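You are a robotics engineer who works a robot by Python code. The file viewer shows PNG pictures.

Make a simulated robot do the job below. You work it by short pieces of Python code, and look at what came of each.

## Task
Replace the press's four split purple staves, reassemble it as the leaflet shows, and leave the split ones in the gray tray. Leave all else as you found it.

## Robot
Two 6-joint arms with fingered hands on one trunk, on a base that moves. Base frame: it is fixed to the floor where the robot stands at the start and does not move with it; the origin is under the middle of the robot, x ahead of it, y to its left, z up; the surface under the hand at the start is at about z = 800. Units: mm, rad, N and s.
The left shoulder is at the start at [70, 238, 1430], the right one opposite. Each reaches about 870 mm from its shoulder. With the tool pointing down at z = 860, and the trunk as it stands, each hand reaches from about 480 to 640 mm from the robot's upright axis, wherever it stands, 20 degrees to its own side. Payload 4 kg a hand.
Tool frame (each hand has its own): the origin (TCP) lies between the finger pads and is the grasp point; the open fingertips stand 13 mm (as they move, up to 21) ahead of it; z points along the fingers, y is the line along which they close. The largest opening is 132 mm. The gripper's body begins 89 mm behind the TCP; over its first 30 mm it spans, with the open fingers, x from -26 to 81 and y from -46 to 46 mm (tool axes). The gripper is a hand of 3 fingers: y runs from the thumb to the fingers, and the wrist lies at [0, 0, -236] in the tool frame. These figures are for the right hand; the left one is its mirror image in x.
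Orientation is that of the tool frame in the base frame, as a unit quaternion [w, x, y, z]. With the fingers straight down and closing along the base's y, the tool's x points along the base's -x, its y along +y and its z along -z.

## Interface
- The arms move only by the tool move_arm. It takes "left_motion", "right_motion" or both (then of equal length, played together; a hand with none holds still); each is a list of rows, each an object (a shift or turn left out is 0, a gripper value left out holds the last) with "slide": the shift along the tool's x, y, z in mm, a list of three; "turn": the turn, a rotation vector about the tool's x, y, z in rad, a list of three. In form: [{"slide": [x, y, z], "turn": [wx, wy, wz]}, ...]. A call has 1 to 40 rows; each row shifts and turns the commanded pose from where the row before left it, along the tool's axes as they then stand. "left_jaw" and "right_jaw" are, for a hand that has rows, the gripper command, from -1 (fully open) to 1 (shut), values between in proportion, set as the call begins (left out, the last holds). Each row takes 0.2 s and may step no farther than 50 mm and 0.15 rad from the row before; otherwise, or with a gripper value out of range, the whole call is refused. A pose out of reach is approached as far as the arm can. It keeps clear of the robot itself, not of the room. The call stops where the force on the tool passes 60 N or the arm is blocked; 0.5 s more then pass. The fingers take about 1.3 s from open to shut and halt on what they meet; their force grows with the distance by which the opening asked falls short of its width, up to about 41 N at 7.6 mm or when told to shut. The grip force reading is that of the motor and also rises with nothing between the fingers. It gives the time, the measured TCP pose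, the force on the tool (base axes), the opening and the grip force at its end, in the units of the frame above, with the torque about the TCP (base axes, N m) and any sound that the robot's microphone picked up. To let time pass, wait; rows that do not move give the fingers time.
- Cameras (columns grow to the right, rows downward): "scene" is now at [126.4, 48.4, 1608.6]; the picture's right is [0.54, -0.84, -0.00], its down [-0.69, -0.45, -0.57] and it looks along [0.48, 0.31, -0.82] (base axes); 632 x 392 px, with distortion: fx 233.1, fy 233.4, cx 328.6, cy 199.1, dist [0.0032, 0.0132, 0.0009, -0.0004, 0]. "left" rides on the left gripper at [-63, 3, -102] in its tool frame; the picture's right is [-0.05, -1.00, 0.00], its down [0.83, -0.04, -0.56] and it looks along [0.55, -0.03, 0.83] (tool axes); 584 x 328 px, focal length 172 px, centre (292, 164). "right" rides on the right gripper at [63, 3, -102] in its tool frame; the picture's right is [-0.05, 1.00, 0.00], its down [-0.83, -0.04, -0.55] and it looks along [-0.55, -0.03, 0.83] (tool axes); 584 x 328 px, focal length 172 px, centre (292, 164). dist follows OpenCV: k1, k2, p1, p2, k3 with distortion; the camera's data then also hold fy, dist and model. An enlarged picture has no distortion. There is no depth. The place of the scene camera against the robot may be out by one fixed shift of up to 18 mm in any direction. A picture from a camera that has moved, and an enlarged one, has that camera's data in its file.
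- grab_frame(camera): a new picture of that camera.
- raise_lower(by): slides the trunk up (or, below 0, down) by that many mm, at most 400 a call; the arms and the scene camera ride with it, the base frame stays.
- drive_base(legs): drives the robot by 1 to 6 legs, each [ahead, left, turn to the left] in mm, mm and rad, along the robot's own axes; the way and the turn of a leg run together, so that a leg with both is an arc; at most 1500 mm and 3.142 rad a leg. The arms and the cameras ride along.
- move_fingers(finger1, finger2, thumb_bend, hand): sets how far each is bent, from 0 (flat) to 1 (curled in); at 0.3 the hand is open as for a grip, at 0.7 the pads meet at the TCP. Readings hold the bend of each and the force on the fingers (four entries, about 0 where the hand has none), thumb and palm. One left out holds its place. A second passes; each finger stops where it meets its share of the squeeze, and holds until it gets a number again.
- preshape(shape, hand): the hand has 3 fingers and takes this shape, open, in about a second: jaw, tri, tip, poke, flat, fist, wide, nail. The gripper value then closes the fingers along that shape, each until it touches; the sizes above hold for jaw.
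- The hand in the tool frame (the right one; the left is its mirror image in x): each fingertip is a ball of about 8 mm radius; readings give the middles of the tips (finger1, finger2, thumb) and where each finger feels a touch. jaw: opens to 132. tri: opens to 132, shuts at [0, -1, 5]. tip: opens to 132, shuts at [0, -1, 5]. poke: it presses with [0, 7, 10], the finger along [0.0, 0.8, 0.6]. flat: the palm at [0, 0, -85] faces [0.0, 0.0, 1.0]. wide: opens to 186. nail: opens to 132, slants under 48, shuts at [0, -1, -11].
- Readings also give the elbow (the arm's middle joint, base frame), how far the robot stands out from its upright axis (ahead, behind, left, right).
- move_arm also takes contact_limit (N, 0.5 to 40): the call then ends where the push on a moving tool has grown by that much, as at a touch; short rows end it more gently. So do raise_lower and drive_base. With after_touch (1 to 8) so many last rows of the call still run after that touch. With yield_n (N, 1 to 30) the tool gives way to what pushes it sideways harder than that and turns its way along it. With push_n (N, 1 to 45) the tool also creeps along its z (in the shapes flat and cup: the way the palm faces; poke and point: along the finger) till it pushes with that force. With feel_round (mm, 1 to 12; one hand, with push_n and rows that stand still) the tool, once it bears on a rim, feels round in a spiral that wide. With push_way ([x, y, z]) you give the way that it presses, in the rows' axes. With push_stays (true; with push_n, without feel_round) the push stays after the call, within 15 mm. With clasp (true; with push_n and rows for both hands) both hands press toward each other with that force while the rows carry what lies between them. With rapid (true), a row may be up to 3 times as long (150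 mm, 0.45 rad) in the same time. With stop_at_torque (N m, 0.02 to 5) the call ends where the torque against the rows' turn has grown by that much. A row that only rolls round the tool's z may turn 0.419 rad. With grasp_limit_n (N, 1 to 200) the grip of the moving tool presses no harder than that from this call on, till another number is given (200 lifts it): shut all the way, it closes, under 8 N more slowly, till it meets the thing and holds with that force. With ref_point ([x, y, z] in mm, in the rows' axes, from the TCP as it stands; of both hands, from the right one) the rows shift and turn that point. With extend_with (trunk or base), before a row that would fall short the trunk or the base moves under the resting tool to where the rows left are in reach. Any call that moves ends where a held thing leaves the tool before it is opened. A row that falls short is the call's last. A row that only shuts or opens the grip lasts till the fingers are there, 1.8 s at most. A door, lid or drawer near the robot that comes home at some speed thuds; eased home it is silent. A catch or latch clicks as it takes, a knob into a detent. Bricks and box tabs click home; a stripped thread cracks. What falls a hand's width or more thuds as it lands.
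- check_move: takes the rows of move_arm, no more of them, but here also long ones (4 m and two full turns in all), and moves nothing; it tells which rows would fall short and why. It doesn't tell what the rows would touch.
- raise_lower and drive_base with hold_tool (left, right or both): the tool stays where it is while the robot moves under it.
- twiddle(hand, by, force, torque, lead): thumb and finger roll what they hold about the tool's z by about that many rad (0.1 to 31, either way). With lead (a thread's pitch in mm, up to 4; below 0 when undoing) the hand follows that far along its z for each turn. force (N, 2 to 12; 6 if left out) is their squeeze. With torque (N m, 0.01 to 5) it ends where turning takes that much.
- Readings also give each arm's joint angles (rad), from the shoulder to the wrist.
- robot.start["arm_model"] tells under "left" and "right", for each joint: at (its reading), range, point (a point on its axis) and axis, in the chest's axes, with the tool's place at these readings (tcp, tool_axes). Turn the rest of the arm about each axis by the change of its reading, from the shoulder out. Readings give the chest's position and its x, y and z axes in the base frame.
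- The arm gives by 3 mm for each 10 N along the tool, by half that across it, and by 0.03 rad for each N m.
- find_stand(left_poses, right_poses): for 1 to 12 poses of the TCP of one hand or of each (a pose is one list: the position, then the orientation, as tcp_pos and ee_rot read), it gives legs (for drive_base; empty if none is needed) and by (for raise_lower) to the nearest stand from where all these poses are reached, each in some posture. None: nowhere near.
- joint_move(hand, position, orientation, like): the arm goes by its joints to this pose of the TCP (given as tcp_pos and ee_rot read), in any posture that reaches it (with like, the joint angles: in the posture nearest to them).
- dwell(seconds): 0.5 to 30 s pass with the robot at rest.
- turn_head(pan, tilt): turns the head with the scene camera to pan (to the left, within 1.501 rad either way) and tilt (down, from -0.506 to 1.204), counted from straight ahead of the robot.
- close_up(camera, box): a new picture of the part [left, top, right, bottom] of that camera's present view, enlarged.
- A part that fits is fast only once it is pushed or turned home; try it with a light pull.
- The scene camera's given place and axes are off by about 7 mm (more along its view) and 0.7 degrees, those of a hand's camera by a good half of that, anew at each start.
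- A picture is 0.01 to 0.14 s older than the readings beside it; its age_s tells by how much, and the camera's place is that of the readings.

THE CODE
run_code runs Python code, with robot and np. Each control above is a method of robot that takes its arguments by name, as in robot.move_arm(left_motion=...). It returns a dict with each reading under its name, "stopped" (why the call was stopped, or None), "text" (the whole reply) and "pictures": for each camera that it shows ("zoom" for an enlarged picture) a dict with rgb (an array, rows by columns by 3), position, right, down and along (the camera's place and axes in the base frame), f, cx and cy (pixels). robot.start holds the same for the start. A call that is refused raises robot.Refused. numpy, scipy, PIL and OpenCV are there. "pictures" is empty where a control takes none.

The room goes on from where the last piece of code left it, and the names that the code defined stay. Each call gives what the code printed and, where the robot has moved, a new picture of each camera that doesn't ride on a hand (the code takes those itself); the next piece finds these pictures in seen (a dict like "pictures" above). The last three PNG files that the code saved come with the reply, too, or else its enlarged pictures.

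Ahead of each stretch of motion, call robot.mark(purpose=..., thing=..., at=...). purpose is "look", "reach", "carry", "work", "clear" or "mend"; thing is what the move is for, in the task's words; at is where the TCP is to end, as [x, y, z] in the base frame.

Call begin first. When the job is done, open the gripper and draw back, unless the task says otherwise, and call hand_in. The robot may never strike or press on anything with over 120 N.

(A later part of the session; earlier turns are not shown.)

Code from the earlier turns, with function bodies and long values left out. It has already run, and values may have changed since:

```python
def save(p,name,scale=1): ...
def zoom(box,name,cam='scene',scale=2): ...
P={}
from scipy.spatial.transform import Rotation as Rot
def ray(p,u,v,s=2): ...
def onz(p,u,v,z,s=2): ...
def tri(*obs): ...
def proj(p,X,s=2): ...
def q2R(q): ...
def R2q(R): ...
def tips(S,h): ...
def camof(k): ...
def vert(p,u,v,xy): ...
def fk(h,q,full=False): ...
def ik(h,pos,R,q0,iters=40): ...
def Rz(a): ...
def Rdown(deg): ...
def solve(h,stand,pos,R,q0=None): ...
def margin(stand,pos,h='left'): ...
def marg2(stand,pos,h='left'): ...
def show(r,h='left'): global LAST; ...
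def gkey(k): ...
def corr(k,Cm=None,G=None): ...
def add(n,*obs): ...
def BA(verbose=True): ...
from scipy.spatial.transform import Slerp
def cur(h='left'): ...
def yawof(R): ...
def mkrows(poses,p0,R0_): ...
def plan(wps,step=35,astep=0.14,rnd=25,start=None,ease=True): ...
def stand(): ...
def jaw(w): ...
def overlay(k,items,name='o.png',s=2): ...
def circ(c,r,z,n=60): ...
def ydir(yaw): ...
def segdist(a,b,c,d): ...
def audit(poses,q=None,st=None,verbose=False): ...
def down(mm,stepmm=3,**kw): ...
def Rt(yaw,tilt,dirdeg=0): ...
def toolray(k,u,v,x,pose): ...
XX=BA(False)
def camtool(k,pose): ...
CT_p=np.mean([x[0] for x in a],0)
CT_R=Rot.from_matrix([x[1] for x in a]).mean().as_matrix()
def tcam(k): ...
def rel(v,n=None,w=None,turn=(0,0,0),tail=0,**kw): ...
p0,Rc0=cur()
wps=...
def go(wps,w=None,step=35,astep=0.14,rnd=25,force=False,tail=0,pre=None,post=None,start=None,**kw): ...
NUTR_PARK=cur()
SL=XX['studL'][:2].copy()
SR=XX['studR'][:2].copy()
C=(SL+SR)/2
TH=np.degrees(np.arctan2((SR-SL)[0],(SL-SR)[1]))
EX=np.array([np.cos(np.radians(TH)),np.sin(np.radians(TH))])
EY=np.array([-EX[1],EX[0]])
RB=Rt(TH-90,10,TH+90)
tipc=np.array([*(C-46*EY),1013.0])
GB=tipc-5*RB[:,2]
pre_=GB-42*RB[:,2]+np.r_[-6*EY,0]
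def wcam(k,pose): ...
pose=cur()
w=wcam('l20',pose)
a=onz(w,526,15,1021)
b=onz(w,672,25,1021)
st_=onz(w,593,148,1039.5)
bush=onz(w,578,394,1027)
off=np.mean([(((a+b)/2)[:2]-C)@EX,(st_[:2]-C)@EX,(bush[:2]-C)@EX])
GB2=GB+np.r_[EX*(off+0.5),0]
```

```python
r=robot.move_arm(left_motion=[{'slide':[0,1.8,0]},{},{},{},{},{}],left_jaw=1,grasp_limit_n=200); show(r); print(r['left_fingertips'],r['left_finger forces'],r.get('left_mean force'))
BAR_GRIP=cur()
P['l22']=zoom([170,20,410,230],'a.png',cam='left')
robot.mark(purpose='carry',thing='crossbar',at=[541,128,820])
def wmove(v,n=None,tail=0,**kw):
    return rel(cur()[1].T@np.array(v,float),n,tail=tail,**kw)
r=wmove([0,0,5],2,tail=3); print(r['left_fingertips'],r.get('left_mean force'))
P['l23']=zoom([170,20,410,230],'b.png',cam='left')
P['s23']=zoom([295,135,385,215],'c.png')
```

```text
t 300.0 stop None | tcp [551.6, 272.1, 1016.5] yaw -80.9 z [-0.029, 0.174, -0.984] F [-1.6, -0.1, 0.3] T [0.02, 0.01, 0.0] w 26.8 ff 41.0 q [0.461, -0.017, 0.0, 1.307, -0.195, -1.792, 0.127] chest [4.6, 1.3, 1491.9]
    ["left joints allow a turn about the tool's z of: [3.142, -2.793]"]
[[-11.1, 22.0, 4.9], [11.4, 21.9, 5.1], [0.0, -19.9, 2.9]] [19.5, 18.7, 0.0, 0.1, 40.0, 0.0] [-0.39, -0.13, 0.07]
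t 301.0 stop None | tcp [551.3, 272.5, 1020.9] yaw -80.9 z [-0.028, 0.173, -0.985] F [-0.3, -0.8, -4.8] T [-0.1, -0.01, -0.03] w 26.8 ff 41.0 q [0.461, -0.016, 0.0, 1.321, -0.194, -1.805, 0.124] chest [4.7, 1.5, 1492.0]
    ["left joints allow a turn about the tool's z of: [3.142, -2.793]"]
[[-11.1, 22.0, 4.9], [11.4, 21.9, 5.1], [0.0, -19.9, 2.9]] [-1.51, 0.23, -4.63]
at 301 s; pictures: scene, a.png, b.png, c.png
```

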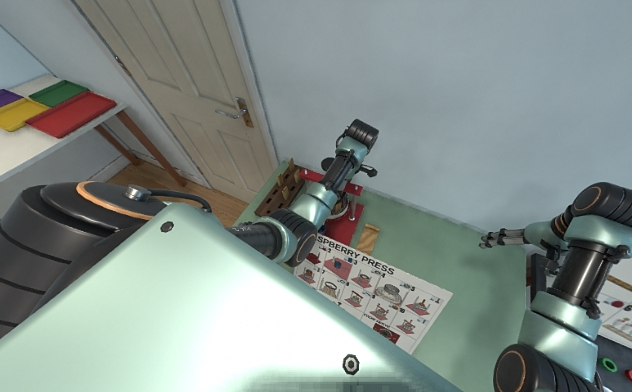

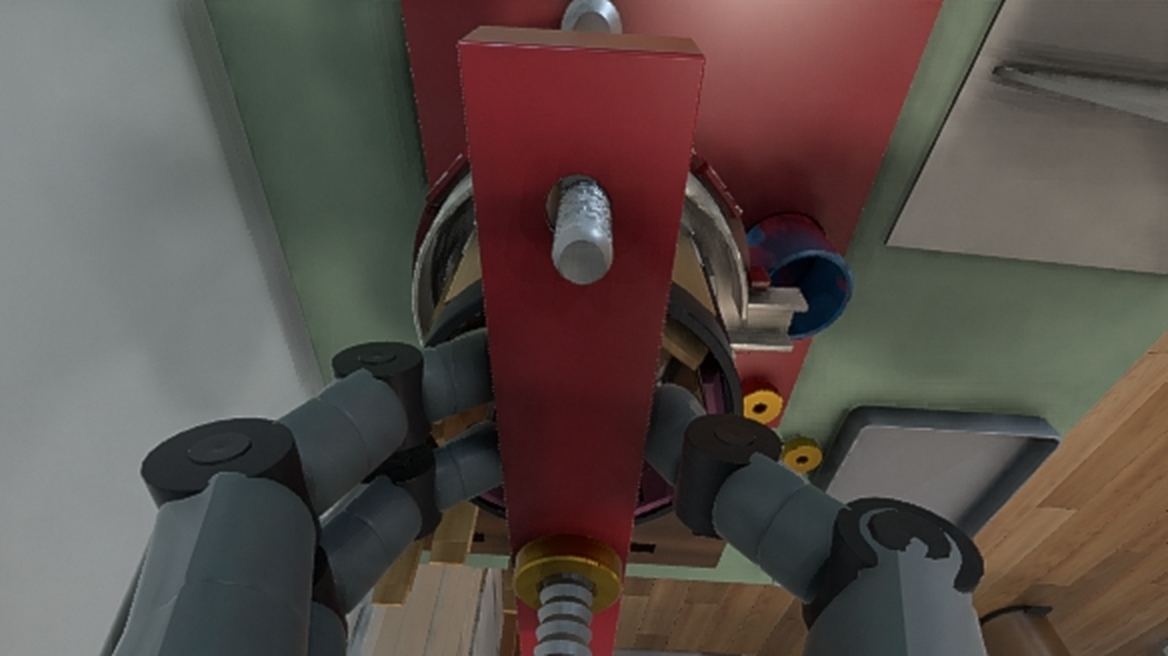

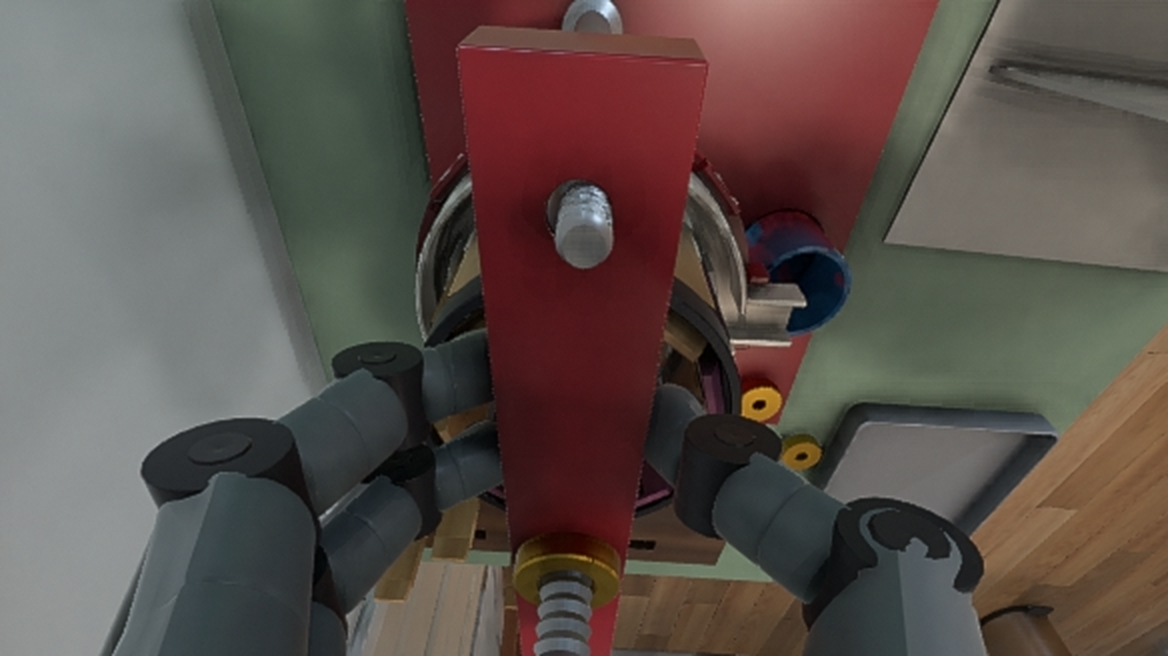

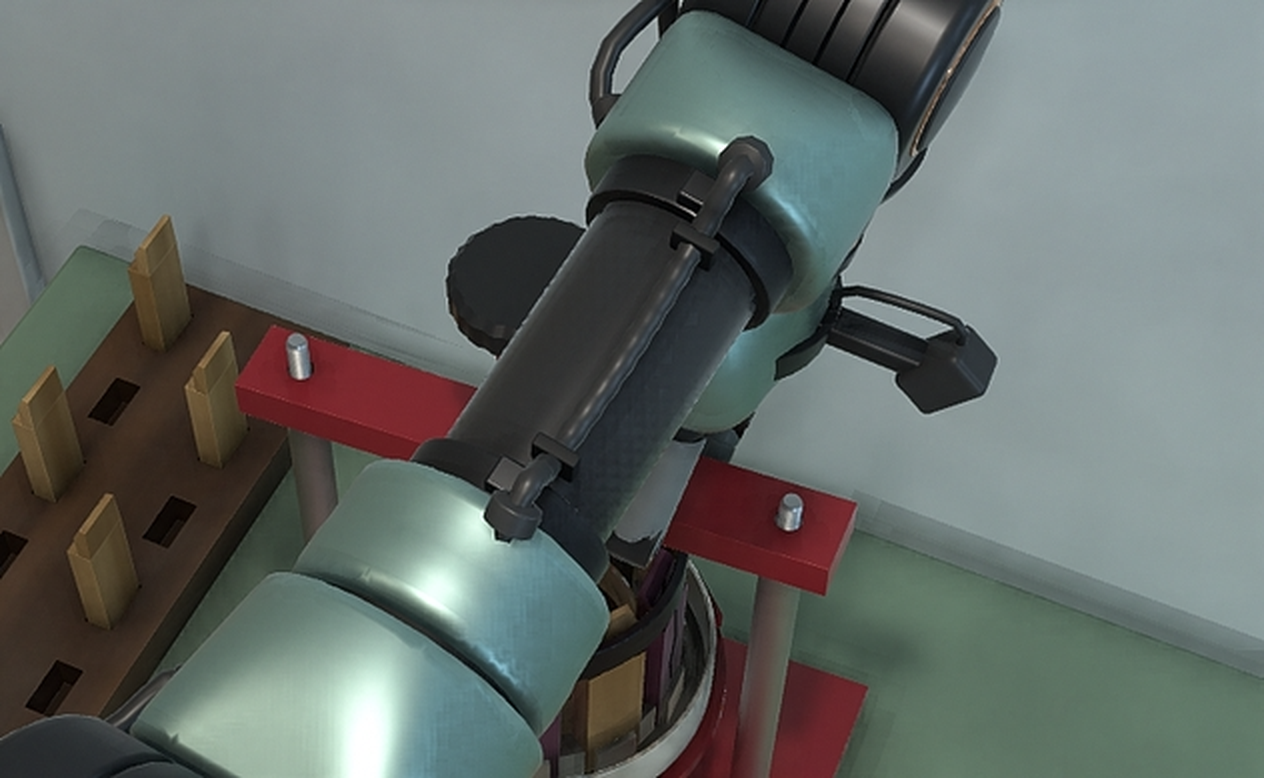

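```python
r=wmove([0,0,4],2,tail=3); print(r['left_fingertips'],r.get('left_mean force'))
P['l24']=zoom([170,20,410,230],'b.png',cam='left')
P['s24']=zoom([295,135,385,215],'c.png')
```

```text
t 302.1 stop None | tcp [552.2, 272.2, 1024.5] yaw -80.9 z [-0.028, 0.17, -0.985] F [-2.2, 0.4, -4.6] T [-0.11, -0.04, 0.03] w 26.6 ff 41.5 q [0.463, -0.016, 0.0, 1.332, -0.194, -1.817, 0.122] chest [4.7, 1.6, 1492.0]
    ["left joints allow a turn about the tool's z of: [3.142, -2.793]"]
[[-11.6, 21.0, 4.5], [11.4, 21.9, 5.1], [0.2, -20.9, 2.5]] [-1.66, 0.05, -5.3]
at 302 s; pictures: scene, b.png, c.png
```

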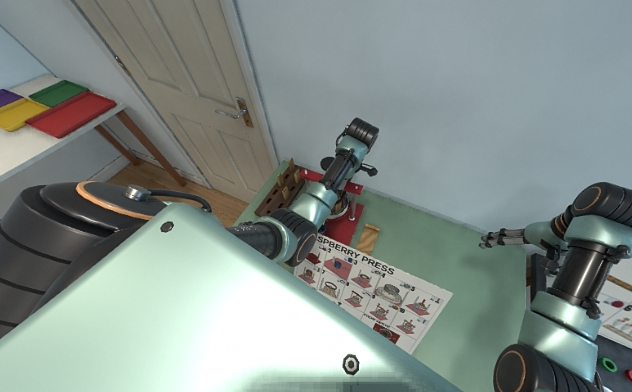

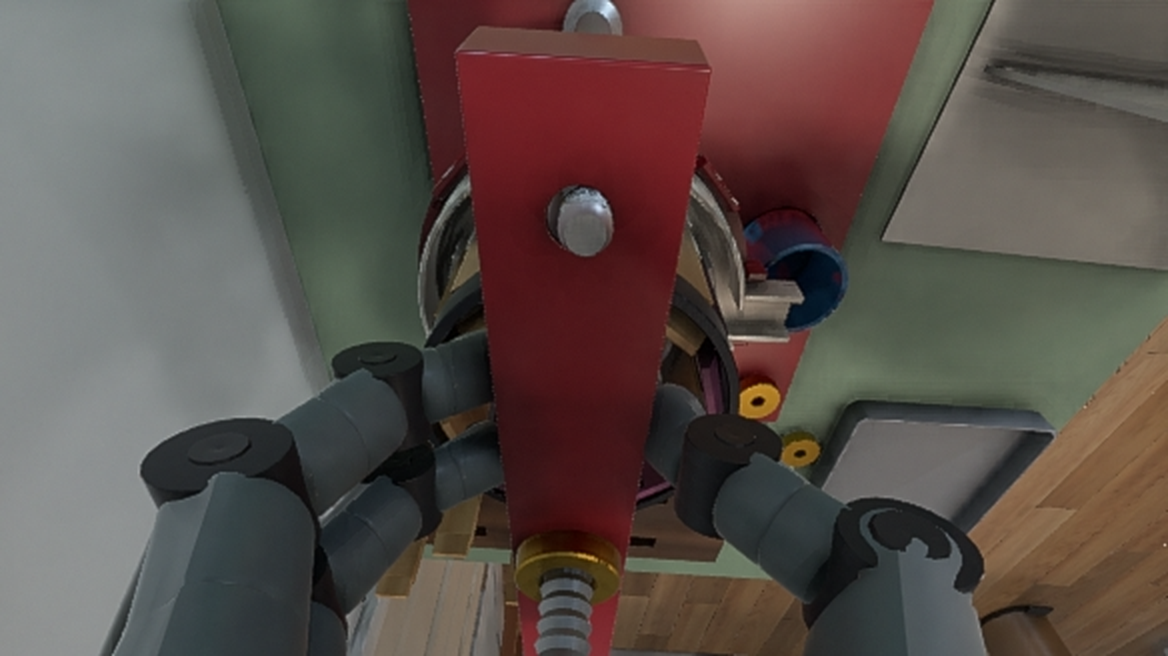

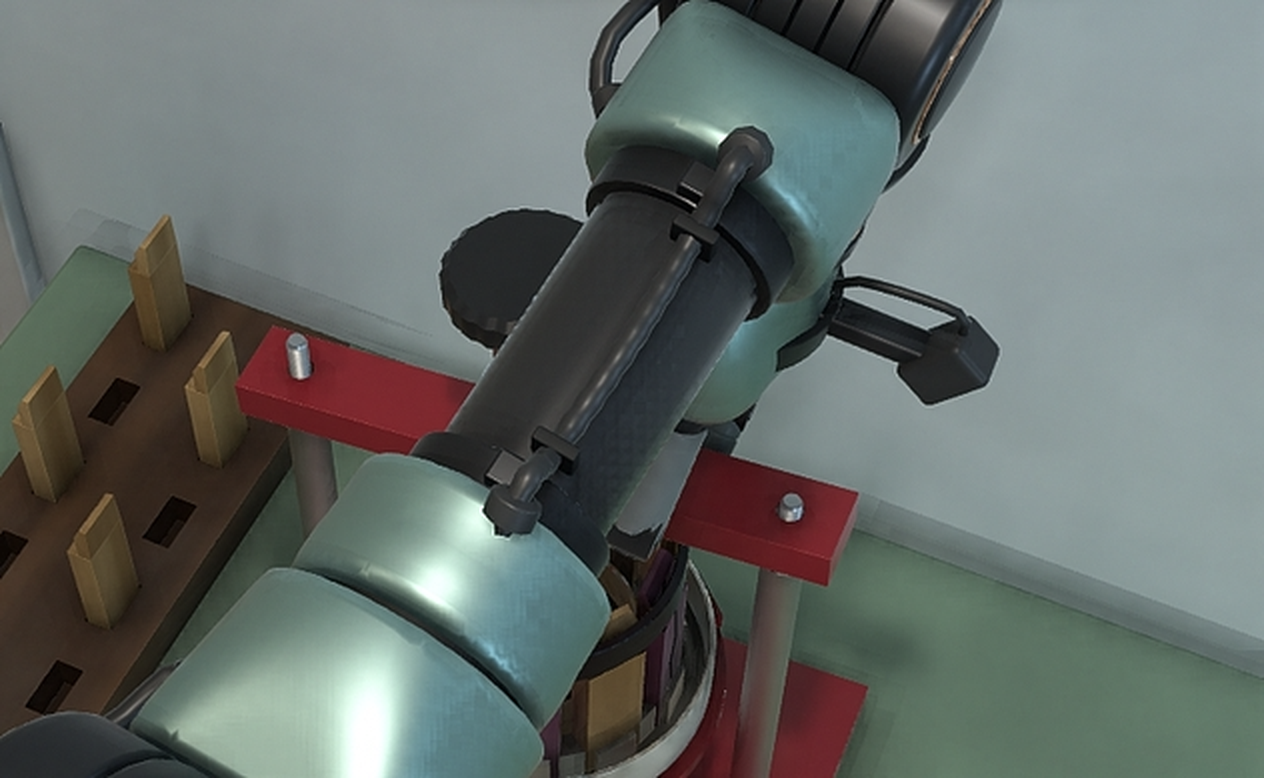

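```python
def ft(n=6,sec=0.5):
    F=[];Tq=[]
    for i in range(n):
        r=robot.dwell(seconds=sec); F.append(r.get('left_mean force',r['left_ft_force'])); Tq.append(r['left_ft_torque'])
    return np.array(F),np.array(Tq),r
F,Tq,r=ft(6); print(F,Tq,F.mean(0),np.round(Tq.mean(0),3).tolist()); print(r['left_touch'],r['left_fingertips'],r['left_finger forces'])
P['l25']=zoom([170,20,410,230],'b.png',cam='left')
P['s25']=zoom([295,135,385,215],'c.png')
```

```text
[[-1.67  0.29 -5.22]
 [-1.49 -0.21 -5.43]
 [-1.79  0.11 -5.47]
 [-1.94  0.76 -5.08]
 [-1.46  0.26 -4.98]
 [-1.37  0.47 -5.09]] [[-0.1  -0.04  0.  ]
 [-0.08  0.    0.  ]
 [-0.1   0.02  0.02]
 [-0.1   0.01  0.04]
 [-0.12 -0.03 -0.03]
 [-0.08  0.   -0.03]] [-1.62  0.28 -5.21] [-0.097, -0.007, 0.0]
[[-11.6, 17.6, 5.3], [12.3, 17.5, 4.9], [0.0, -13.7, 4.2]] [[-11.6, 21.0, 4.5], [12.2, 20.8, 5.7], [0.2, -20.9, 2.5]] [20.9, 18.3, 0.1, 0.1, 40.5, 0.0]
at 305 s; pictures: scene, b.png, c.png
```

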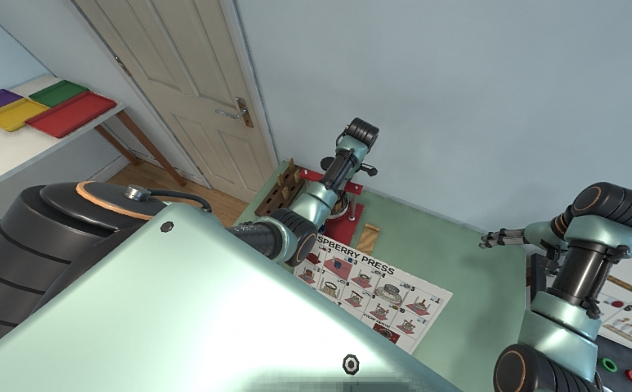

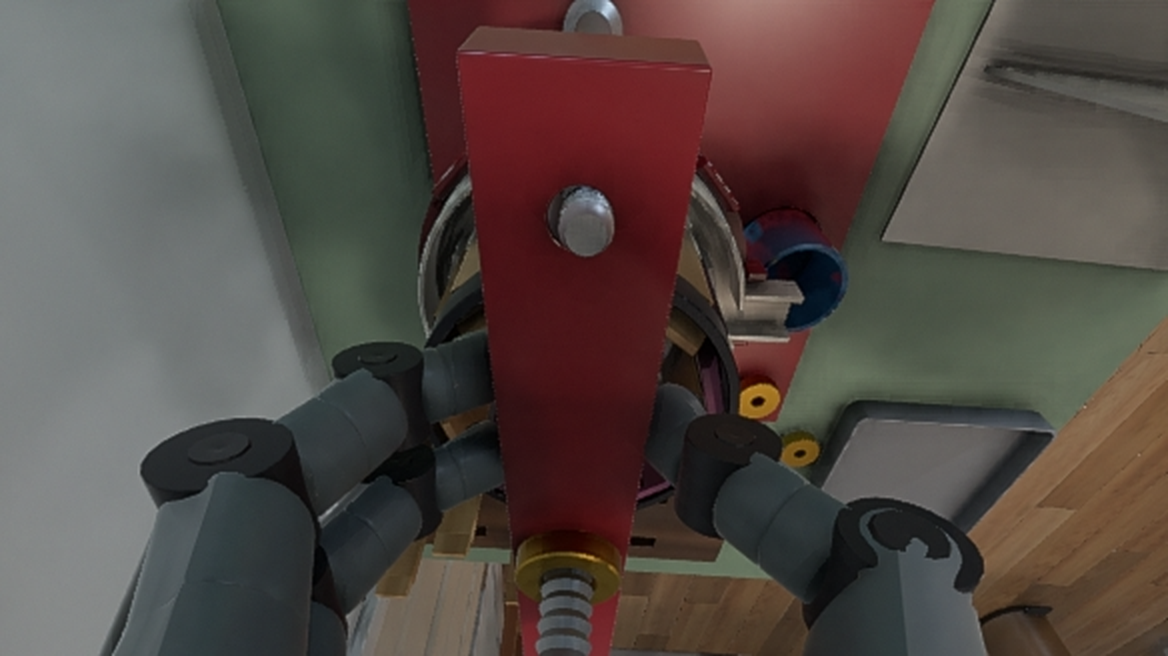

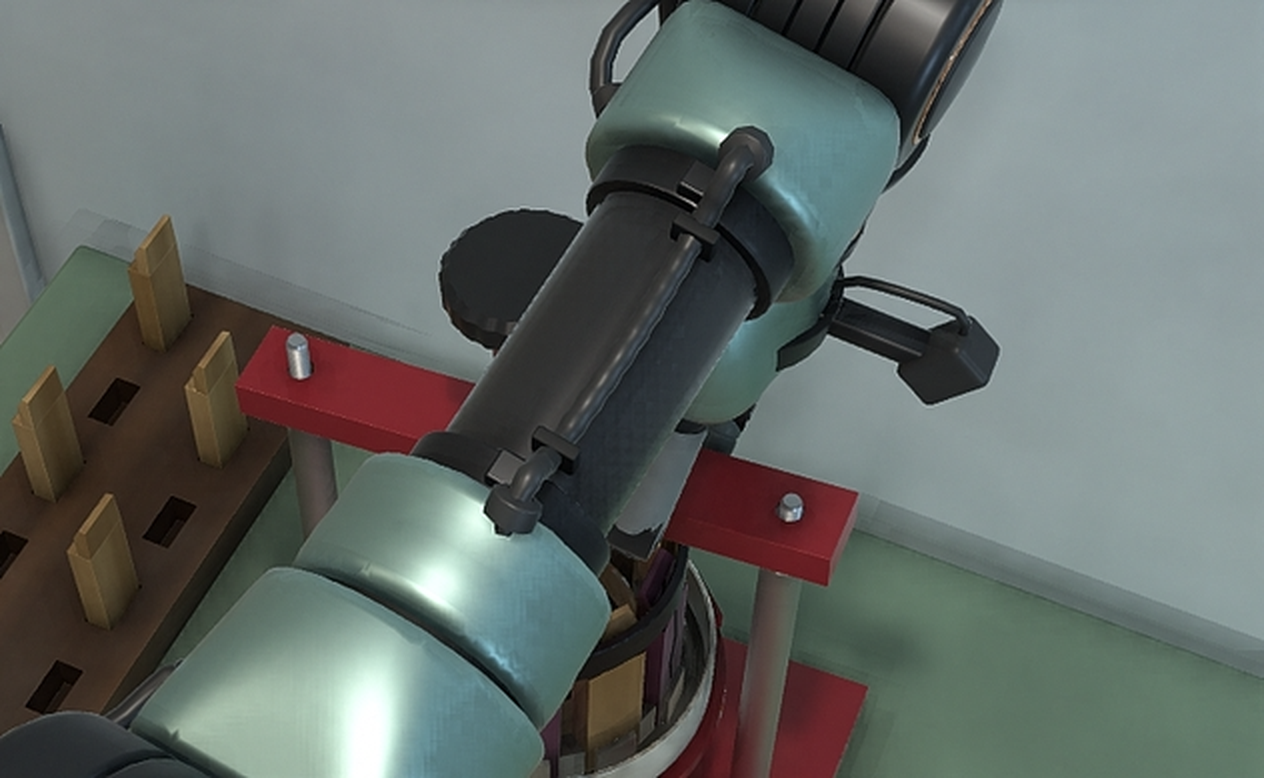

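```python
robot.mark(purpose='mend',thing='crossbar',at=[551.6,272.1,1016.5])
r=wmove([0,0,-9],3,tail=1)
r=rel([0,0,0],1,w=52,tail=3)
P['s26']=zoom([295,135,385,215],'c.png')
for st in [stand(),(-40,0,0,1492)]:
  for z in (1106,1125,1150):
    print(st[0],z,[(t,)+tuple(np.round((lambda s:(s[0][5],s[1],s[0][6]))(solve('left',st,[*C,z],Rt(TH-180,t,TH))),2)) for t in (0,6,10,14)])
P['s27']=zoom([280,245,350,310],'a.png')
```

```text
t 306.0 stop None | tcp [551.0, 272.2, 1017.8] yaw -80.9 z [-0.028, 0.176, -0.984] F [0.4, -0.1, -3.6] T [0.01, 0.0, 0.02] w 26.7 ff 41.0 q [0.459, -0.017, 0.0, 1.316, -0.197, -1.796, 0.127] chest [4.9, 0.2, 1492.0]
    ["left joints allow a turn about the tool's z of: [3.142, -2.793]"]
t 308.4 stop None | tcp [552.0, 272.9, 1017.0] yaw -80.7 z [-0.028, 0.176, -0.984] F [-0.4, 0.1, -0.4] T [-0.01, 0.0, 0.0] w 51.5 ff 0.0 q [0.459, -0.016, 0.0, 1.312, -0.195, -1.796, 0.127] chest [5.3, -0.1, 1493.4]
    ["left joints allow a turn about the tool's z of: [3.142, -2.793]"]
5.3 1106 [(0, -2.01, 0.01, -1.42), (6, -1.95, 0.0, -1.4), (10, -1.89, 0.0, -1.38), (14, -1.84, 0.0, -1.37)]
5.3 1125 [(0, -2.01, 0.06, -1.41), (6, -2.0, 0.0, -1.39), (10, -1.95, 0.0, -1.38), (14, -1.89, 0.0, -1.36)]
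5.3 1150 [(0, -2.01, 0.13, -1.4), (6, -2.01, 0.06, -1.38), (10, -2.01, 0.01, -1.37), (14, -1.96, 0.0, -1.35)]
-40 1106 [(0, -1.93, 0.0, -1.46), (6, -1.88, 0.0, -1.44), (10, -1.83, 0.0, -1.43), (14, -1.78, 0.0, -1.42)]
-40 1125 [(0, -1.98, 0.0, -1.46), (6, -1.93, 0.0, -1.44), (10, -1.88, 0.0, -1.43), (14, -1.83, 0.0, -1.41)]
-40 1150 [(0, -2.01, 0.04, -1.45), (6, -1.99, 0.0, -1.43), (10, -1.95, 0.0, -1.42), (14, -1.9, 0.0, -1.41)]
at 308 s; pictures: scene, c.png, a.png
```

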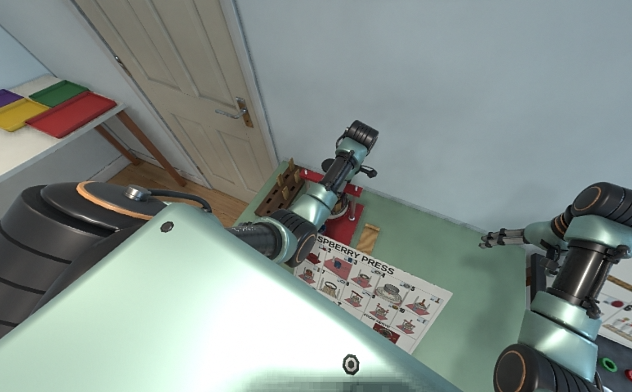

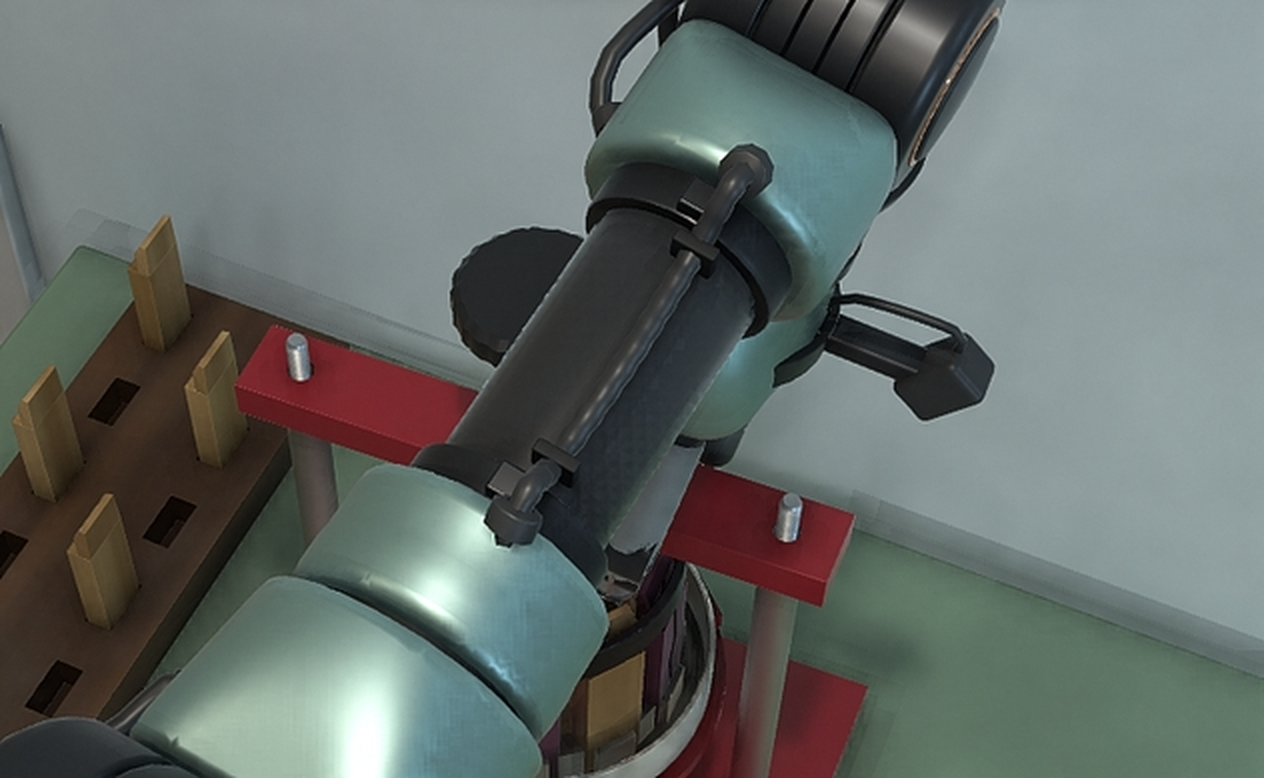

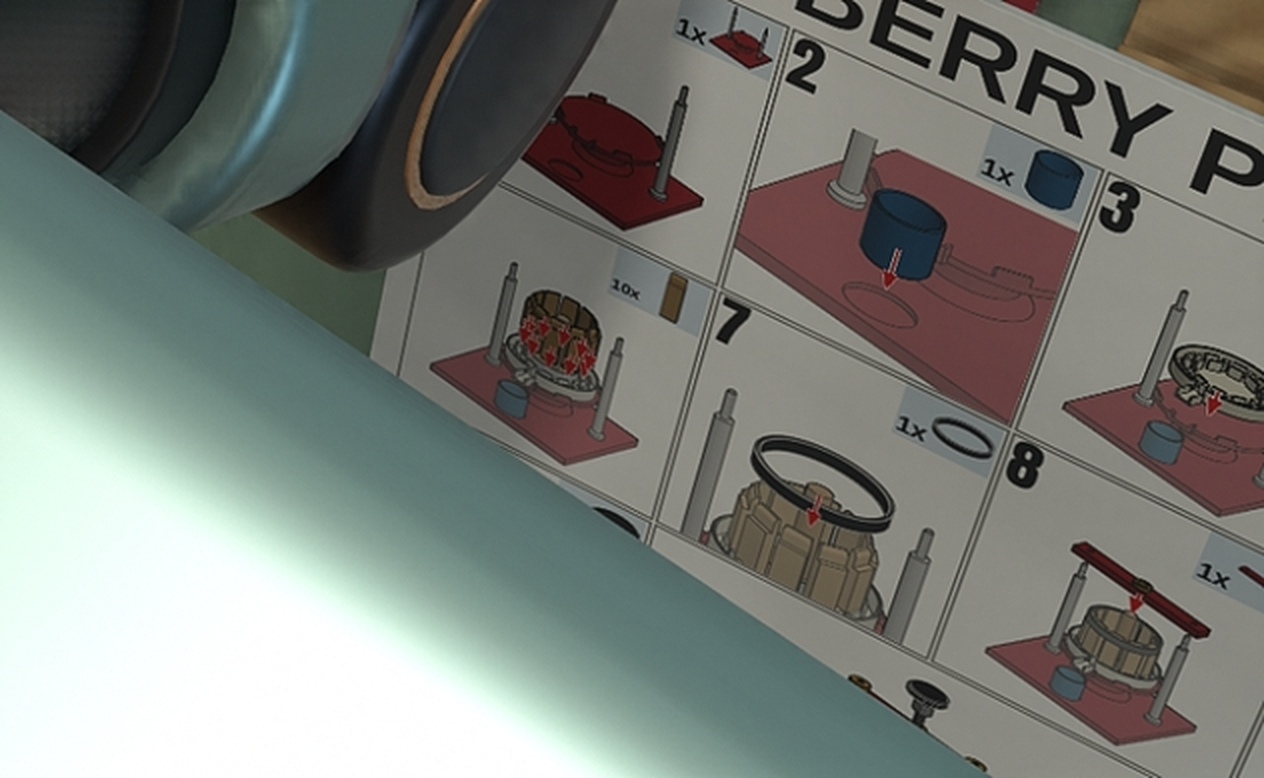

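```python
def tx(k,u,v,x):
    o,d=ray(tcam(k),u,v); return (o+d*(x-o[0])/d[0])[1:]
for k,w,f1d,f1m,td,tm in [('l21',49,(243,265),(28,400),(855,368),(1085,515)),('l13',41,(270,268),(55,390),(832,370),(1058,510)),('l17',20,(342,262),(135,382),(775,362),(1000,490))]:
    print(w,'f1',tx(k,*f1d,-21),tx(k,*f1m,-22),'th',tx(k,*td,-9),tx(k,*tm,-11))
print(132,tx('lt1',322,212,-21),tx('lt1',125,497,-22),tx('lt2',682,313,-9),tx('lt2',770,592,-11))
# wheel from l20
w=corr('l20')
overlay('l20',[circ(C,29,1093),circ(C,29,1105),circ(C,26,1108.5),circ(C,10,1082),circ(C,13,1080),circ(C,13,1062)],'a.png')
overlay('s19',[circ(C,29,1094),circ(C,29,1105),circ(C,26,1108.5),circ(C,13,1062),circ(C,56,962),circ(C,56,952),circ(C,10.5,990)],'b.png')
```

```text
49 f1 [ 44.53 -14.12] [ 50.47 -47.61] th [-41.75 -13.82] [-56.54 -45.66]
41 f1 [ 40.75 -14.64] [ 49.1  -45.84] th [-38.08 -14.67] [-53.89 -45.03]
20 f1 [ 32.1  -11.65] [ 42.6  -43.93] th [-30.   -13.14] [-48.87 -42.1 ]
132 [ 68.03 -18.44] [ 56.27 -50.02] [-72.39 -15.13] [-58.49 -46.55]
at 308 s; pictures: a.png, b.png
```

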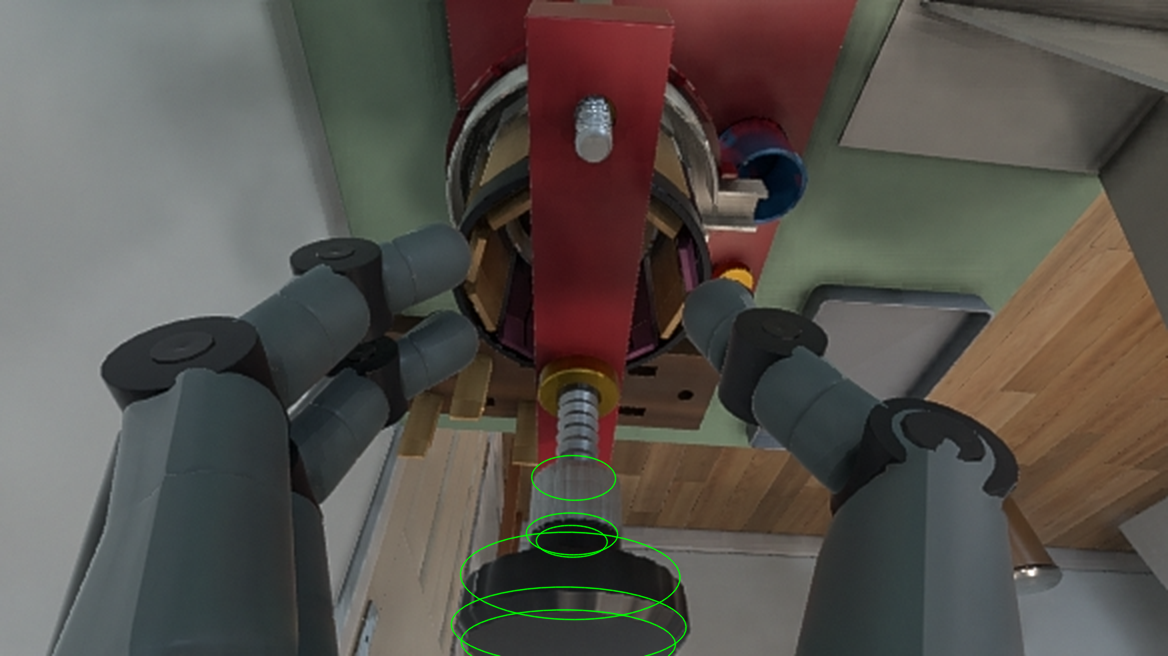

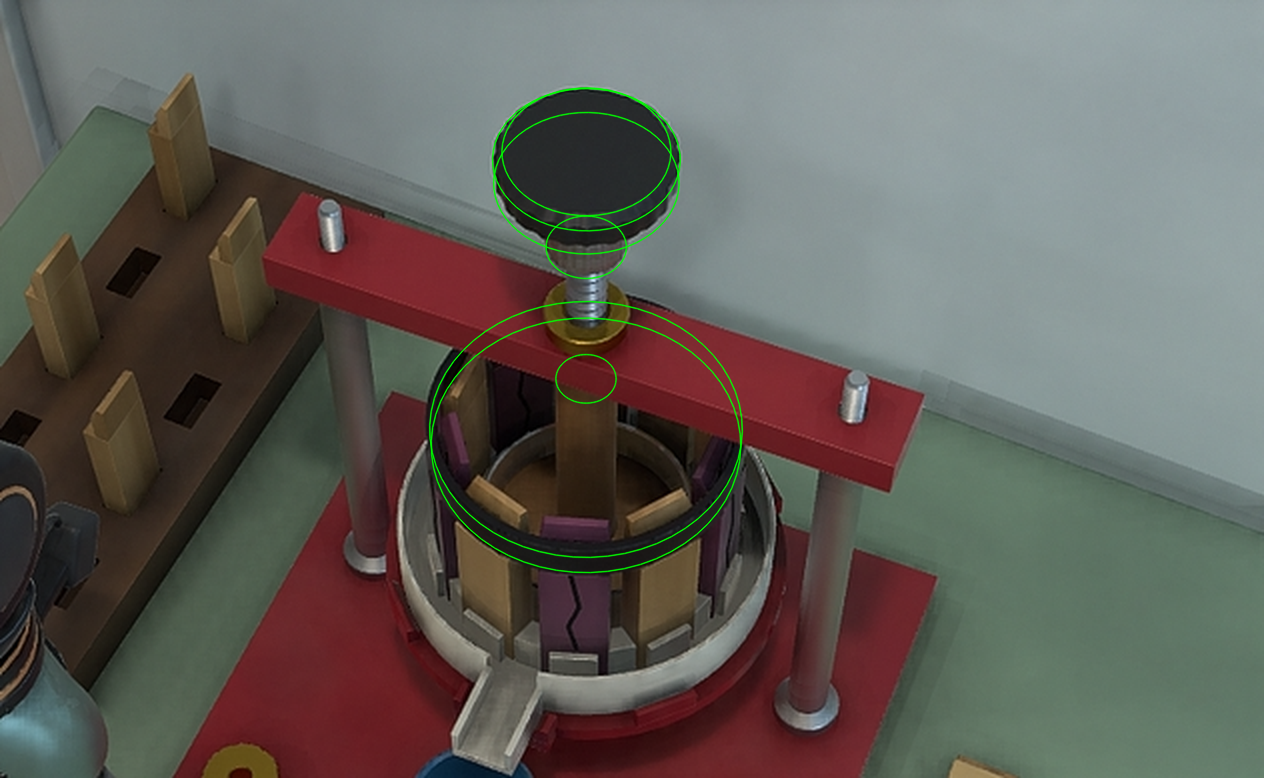

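```python
def handsph(w):
    ws=[0,20,41,49,80,132]
    d=(np.interp(w,ws,[22,31,40,43,56,70]),np.interp(w,ws,[-10.5,-12.5,-14.5,-14.5,-16,-17]))
    m=(np.interp(w,ws,[39.5,46,51.5,53.5,58,57.5]),np.interp(w,ws,[-40.5,-43,-45.5,-46.5,-48,-48]))
    t=(w/2+8,5); b=(28,-88); S_=[]
    for x,sg in ((-12,1),(12,1),(0,-1)):
        for (a,ra),(c,rc) in (((t,8),(d,9.5)),((d,9.5),(m,11.5)),((m,11.5),(b,12))):
            for s in np.linspace(0,1,6): S_.append([x,sg*(a[0]+(c[0]-a[0])*s),a[1]+(c[1]-a[1])*s,ra+(rc-ra)*s])
    for y in (-20,0,20):
        for z in (-113,-135): S_.append([0,y,z,28])
    for x in (-40,-55,-67): S_.append([x,0,-103,15])
    for z in (-165,-200,-236): S_.append([0,0,z,42])
    return np.array(S_)
def cyld(X,c,r,z0,z1):
    a=np.linalg.norm(X[:,:2]-c[:2],axis=1)-r; b=np.maximum(z0-X[:,2],X[:,2]-z1)
    return np.where((a>0)&(b>0),np.hypot(a,b),np.maximum(a,b))
def boxd(X,c,ang,hx,hy,z0,z1):
    ca,sa=np.cos(np.radians(ang)),np.sin(np.radians(ang)); D=X[:,:2]-c[:2]
    q=np.c_[np.abs(D@[ca,sa])-hx,np.abs(D@[-sa,ca])-hy,np.maximum(z0-X[:,2],X[:,2]-z1)]
    return np.linalg.norm(np.maximum(q,0),axis=1)+np.minimum(q.max(1),0)
WALLP=np.array([756.5,1.7]);WALLN=np.array([-np.cos(np.radians(7.1)),-np.sin(np.radians(7.1))])
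OB={'wheel':lambda X:cyld(X,C,29,1098,1108.5),'spindle':lambda X:cyld(X,C,13,1021,1100),'bar':lambda X:boxd(X,C,TH,15.5,115,1006,1021),
    'postL':lambda X:cyld(X,SL,8,813,1040),'postR':lambda X:cyld(X,SR,8,813,1040),'basket':lambda X:cyld(X,C,57,880,969),'pan':lambda X:cyld(X,C,77,813,900),
    'cup':lambda X:cyld(X,np.array([430,300.]),26,813,892),'wall':lambda X:(X[:,:2]-WALLP)@WALLN,
    'leaflet':lambda X:boxd(X,np.array([300,63.]),6.7,62,212,800,1065)}
RACKST={'h':np.array([497.,514]),'c':np.array([537.,580]),'f':np.array([596.,526]),'a':np.array([634.,594])}
for k_,v_ in RACKST.items(): OB['rack_'+k_]=(lambda v:lambda X:boxd(X,v,7,12,6,823,885))(v_)
def clear(poses,w,skip=(),start=None):
    pl=[start or cur()]+list(poses); dense=[]
    for (p0,Ra),(p1,Rb) in zip(pl[:-1],pl[1:]):
        sl=Slerp([0,1],Rot.from_matrix([Ra,Rb]))
        for t in (0.25,0.5,0.75,1): dense.append((p0+(p1-p0)*t,sl(t).as_matrix()))
    out={}
    for ww in np.atleast_1d(w):
        H=handsph(ww)
        for i,(p,R) in enumerate(dense):
            X=p+H[:,:3]@R.T
            for k,f in OB.items():
                if k in skip: continue
                d=(f(X)-H[:,3]).min()
                if d<out.get(k,(30,))[0]: out[k]=(round(float(d),1),i//4)
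    print('clear:',out)
RW=Rt(TH-180,8,TH); GW=np.array([*C,1102.5])-5*RW[:,2]
p0,Rc0=cur()
wpsW=[([562,238,1075],Rt(TH-90,11,70)),([555,238,1118],Rt(-110,13,25)),([545,280,1131],Rt(-150,14,TH)),([*(C-2*EX),1128],Rt(TH-180,11,TH))]
poses,rows=plan(wpsW,35,0.14,25); audit(poses); clear(poses,[52,80])
```

```text
audit: n 15 err 0.0000 roll min -0.10 elbow min 1.34 pitch min -1.94 q6 -1.37..0.13 leaflet 151
clear: {'wheel': (-0.2, 9), 'spindle': (13.2, 11), 'bar': (8.4, 0), 'postR': (24.6, 1)}
at 308 s; pictures: none, as the robot has not moved
```

```python
wpsW=[([562,236,1075],Rt(TH-90,11,70)),([555,228,1125],Rt(-115,14,20)),([545,270,1137],Rt(-160,14,TH)),([*(C-1*EX),1130],Rt(TH-180,11,TH))]
poses,rows=plan(wpsW,35,0.14,25); audit(poses); clear(poses,[52,76])
```

```text
audit: n 15 err 0.0000 roll min -0.11 elbow min 1.34 pitch min -1.95 q6 -1.37..0.13 leaflet 151
clear: {'wheel': (7.0, 10), 'spindle': (18.9, 12), 'bar': (8.5, 0), 'postR': (24.1, 1)}
at 308 s; pictures: none, as the robot has not moved
```

```python
robot.mark(purpose='reach',thing='handwheel',at=[float(x) for x in GW])
r=go(wpsW,w=76)
P['l28']=zoom([150,60,430,240],'a.png',cam='left')
P['s28']=zoom([290,120,380,200],'b.png')
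overlay('l28',[circ(C,29,1106),circ(C,26,1108.5),circ(C,29,1099)],'a.png')
```

```text
audit: n 15 err 0.0000 roll min -0.11 elbow min 1.34 pitch min -1.95 q6 -1.37..0.13 leaflet 151
t 312.5 stop None | tcp [541.8, 317.6, 1131.1] yaw -170.4 z [0.193, 0.026, -0.981] F [-0.2, 0.5, -0.2] T [0.02, -0.01, -0.02] w 76.3 ff 0.0 q [0.379, 0.262, 0.0, 1.78, 0.25, -1.953, -1.356] chest [5.0, 0.3, 1493.4]
    ["left joints allow a turn about the tool's z of: [1.571, -4.363]"]
at 313 s; pictures: scene, b.png, a.png
```

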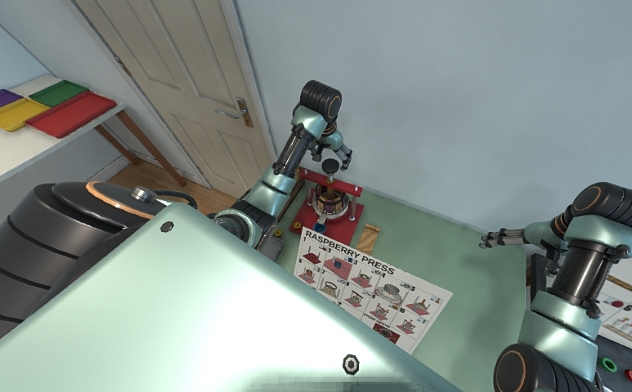

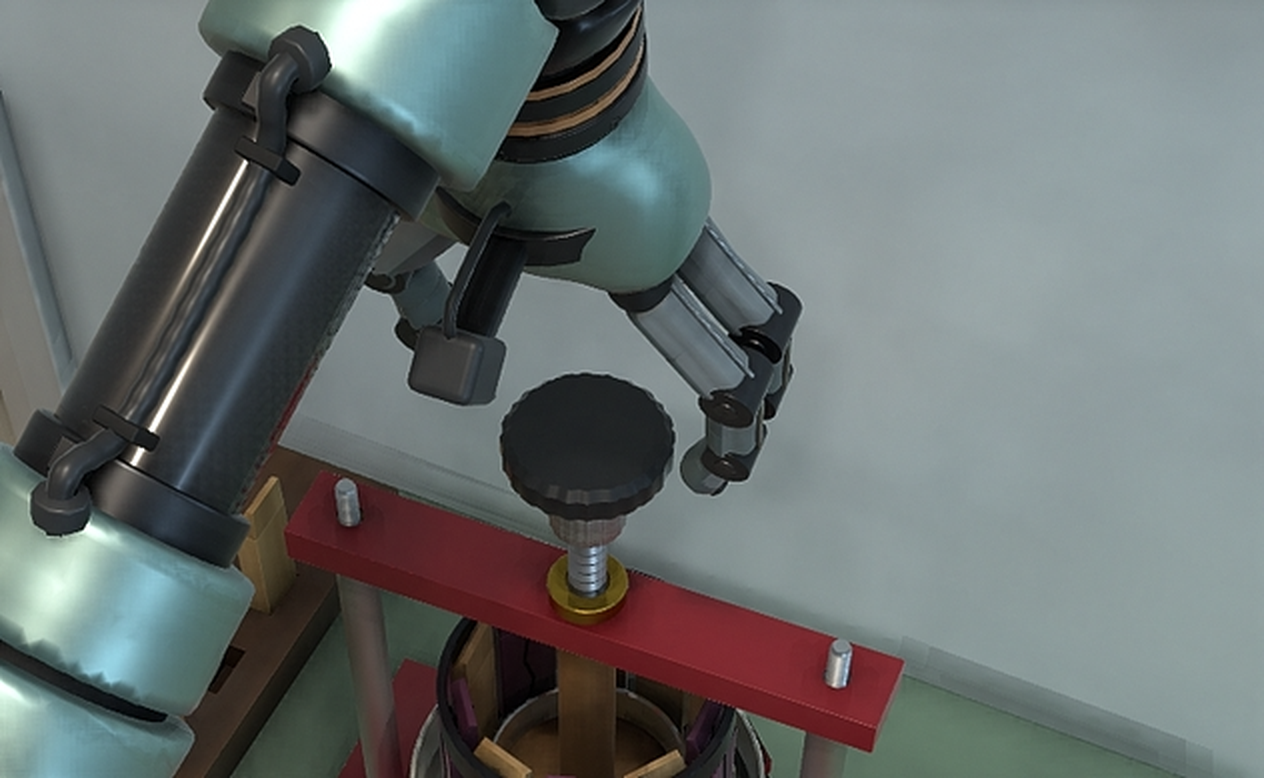

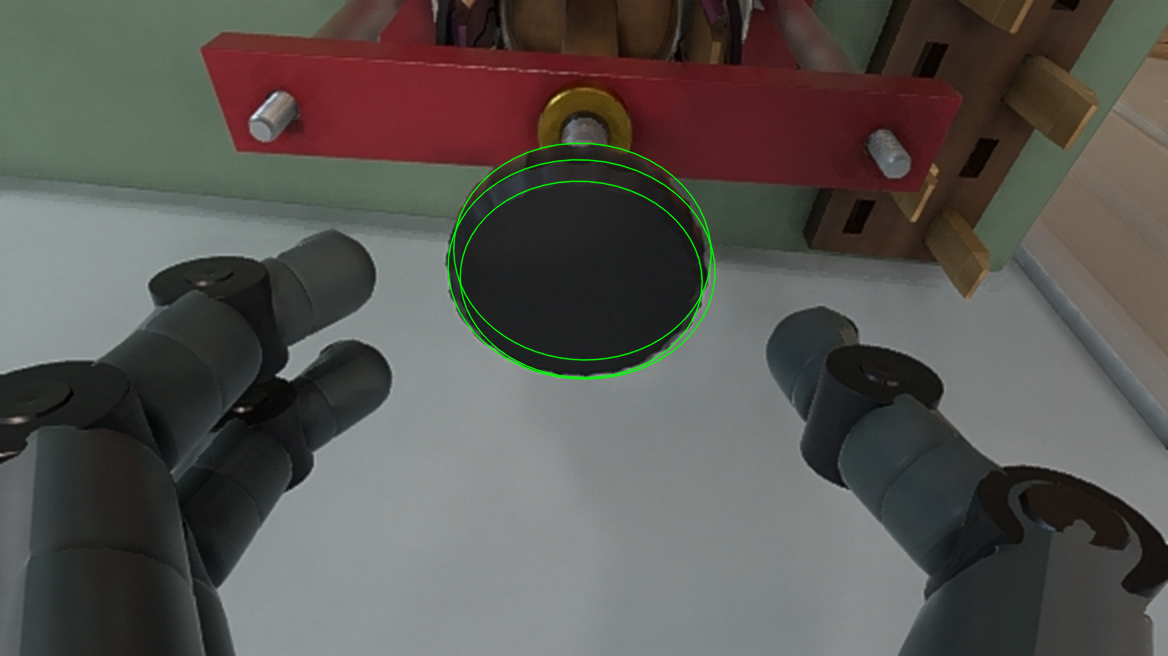

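```python
r=go([(GW,RW)],step=12)
r=robot.move_arm(left_motion=[{}]*5,left_jaw=1,grasp_limit_n=30); show(r); print(r['left_fingertips'],r['left_touch'],r['left_finger forces'],r.get('left_mean force'))
WHEEL_GRIP=cur()
P['l29']=zoom([150,60,430,240],'a.png',cam='left')
robot.mark(purpose='work',thing='handwheel',at=[float(x) for x in GW+[0,0,20]])
r=wmove([0,0,5],4,tail=3); print(r['left_fingertips'],r.get('left_mean force'))
P['l30']=zoom([150,60,430,240],'b.png',cam='left')
P['s30']=zoom([290,135,380,215],'c.png')
```

```text
audit: n 3 err 0.0000 roll min 0.24 elbow min 1.67 pitch min -1.94 q6 -1.39..-1.37 leaflet 179
t 313.6 stop None | tcp [542.3, 317.5, 1106.3] yaw -170.7 z [0.14, 0.025, -0.99] F [0.5, -0.7, -0.4] T [-0.02, 0.02, -0.02] w 76.3 ff 0.0 q [0.387, 0.236, 0.0, 1.691, 0.218, -1.932, -1.388] chest [5.1, 0.3, 1493.4]
    ["left joints allow a turn about the tool's z of: [1.571, -4.363]"]
t 316.2 stop None | tcp [542.3, 317.4, 1106.1] yaw -170.6 z [0.14, 0.024, -0.99] F [-1.4, 1.7, -2.0] T [-0.06, 0.02, -0.01] w 49.8 ff 30.6 q [0.387, 0.236, 0.0, 1.693, 0.218, -1.934, -1.386] chest [4.5, 0.9, 1491.2]
    ["left joints allow a turn about the tool's z of: [1.571, -4.363]"]
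[[-11.6, 32.0, 5.2], [12.3, 33.1, 4.9], [0.5, -34.6, 4.1]] [[-9.5, 28.0, 6.5], [10.6, 27.6, 4.5], [0.6, -28.0, 4.1]] [13.6, 15.0, 0.0, 0.0, 29.3, 0.0] [-0.32, 0.49, -0.12]
t 317.6 stop None | tcp [541.7, 315.8, 1110.5] yaw -170.6 z [0.136, 0.025, -0.99] F [-0.4, -0.3, -7.3] T [0.0, 0.02, 0.0] w 49.5 ff 30.2 q [0.393, 0.234, 0.0, 1.7, 0.218, -1.948, -1.386] chest [5.0, 0.8, 1491.3]
    ["left joints allow a turn about the tool's z of: [1.571, -4.363]"]
[[-11.6, 32.0, 5.2], [12.3, 33.1, 4.9], [0.5, -34.6, 4.1]] [-0.22, -0.02, -6.02]
at 318 s; pictures: scene, a.png, b.png, c.png
```

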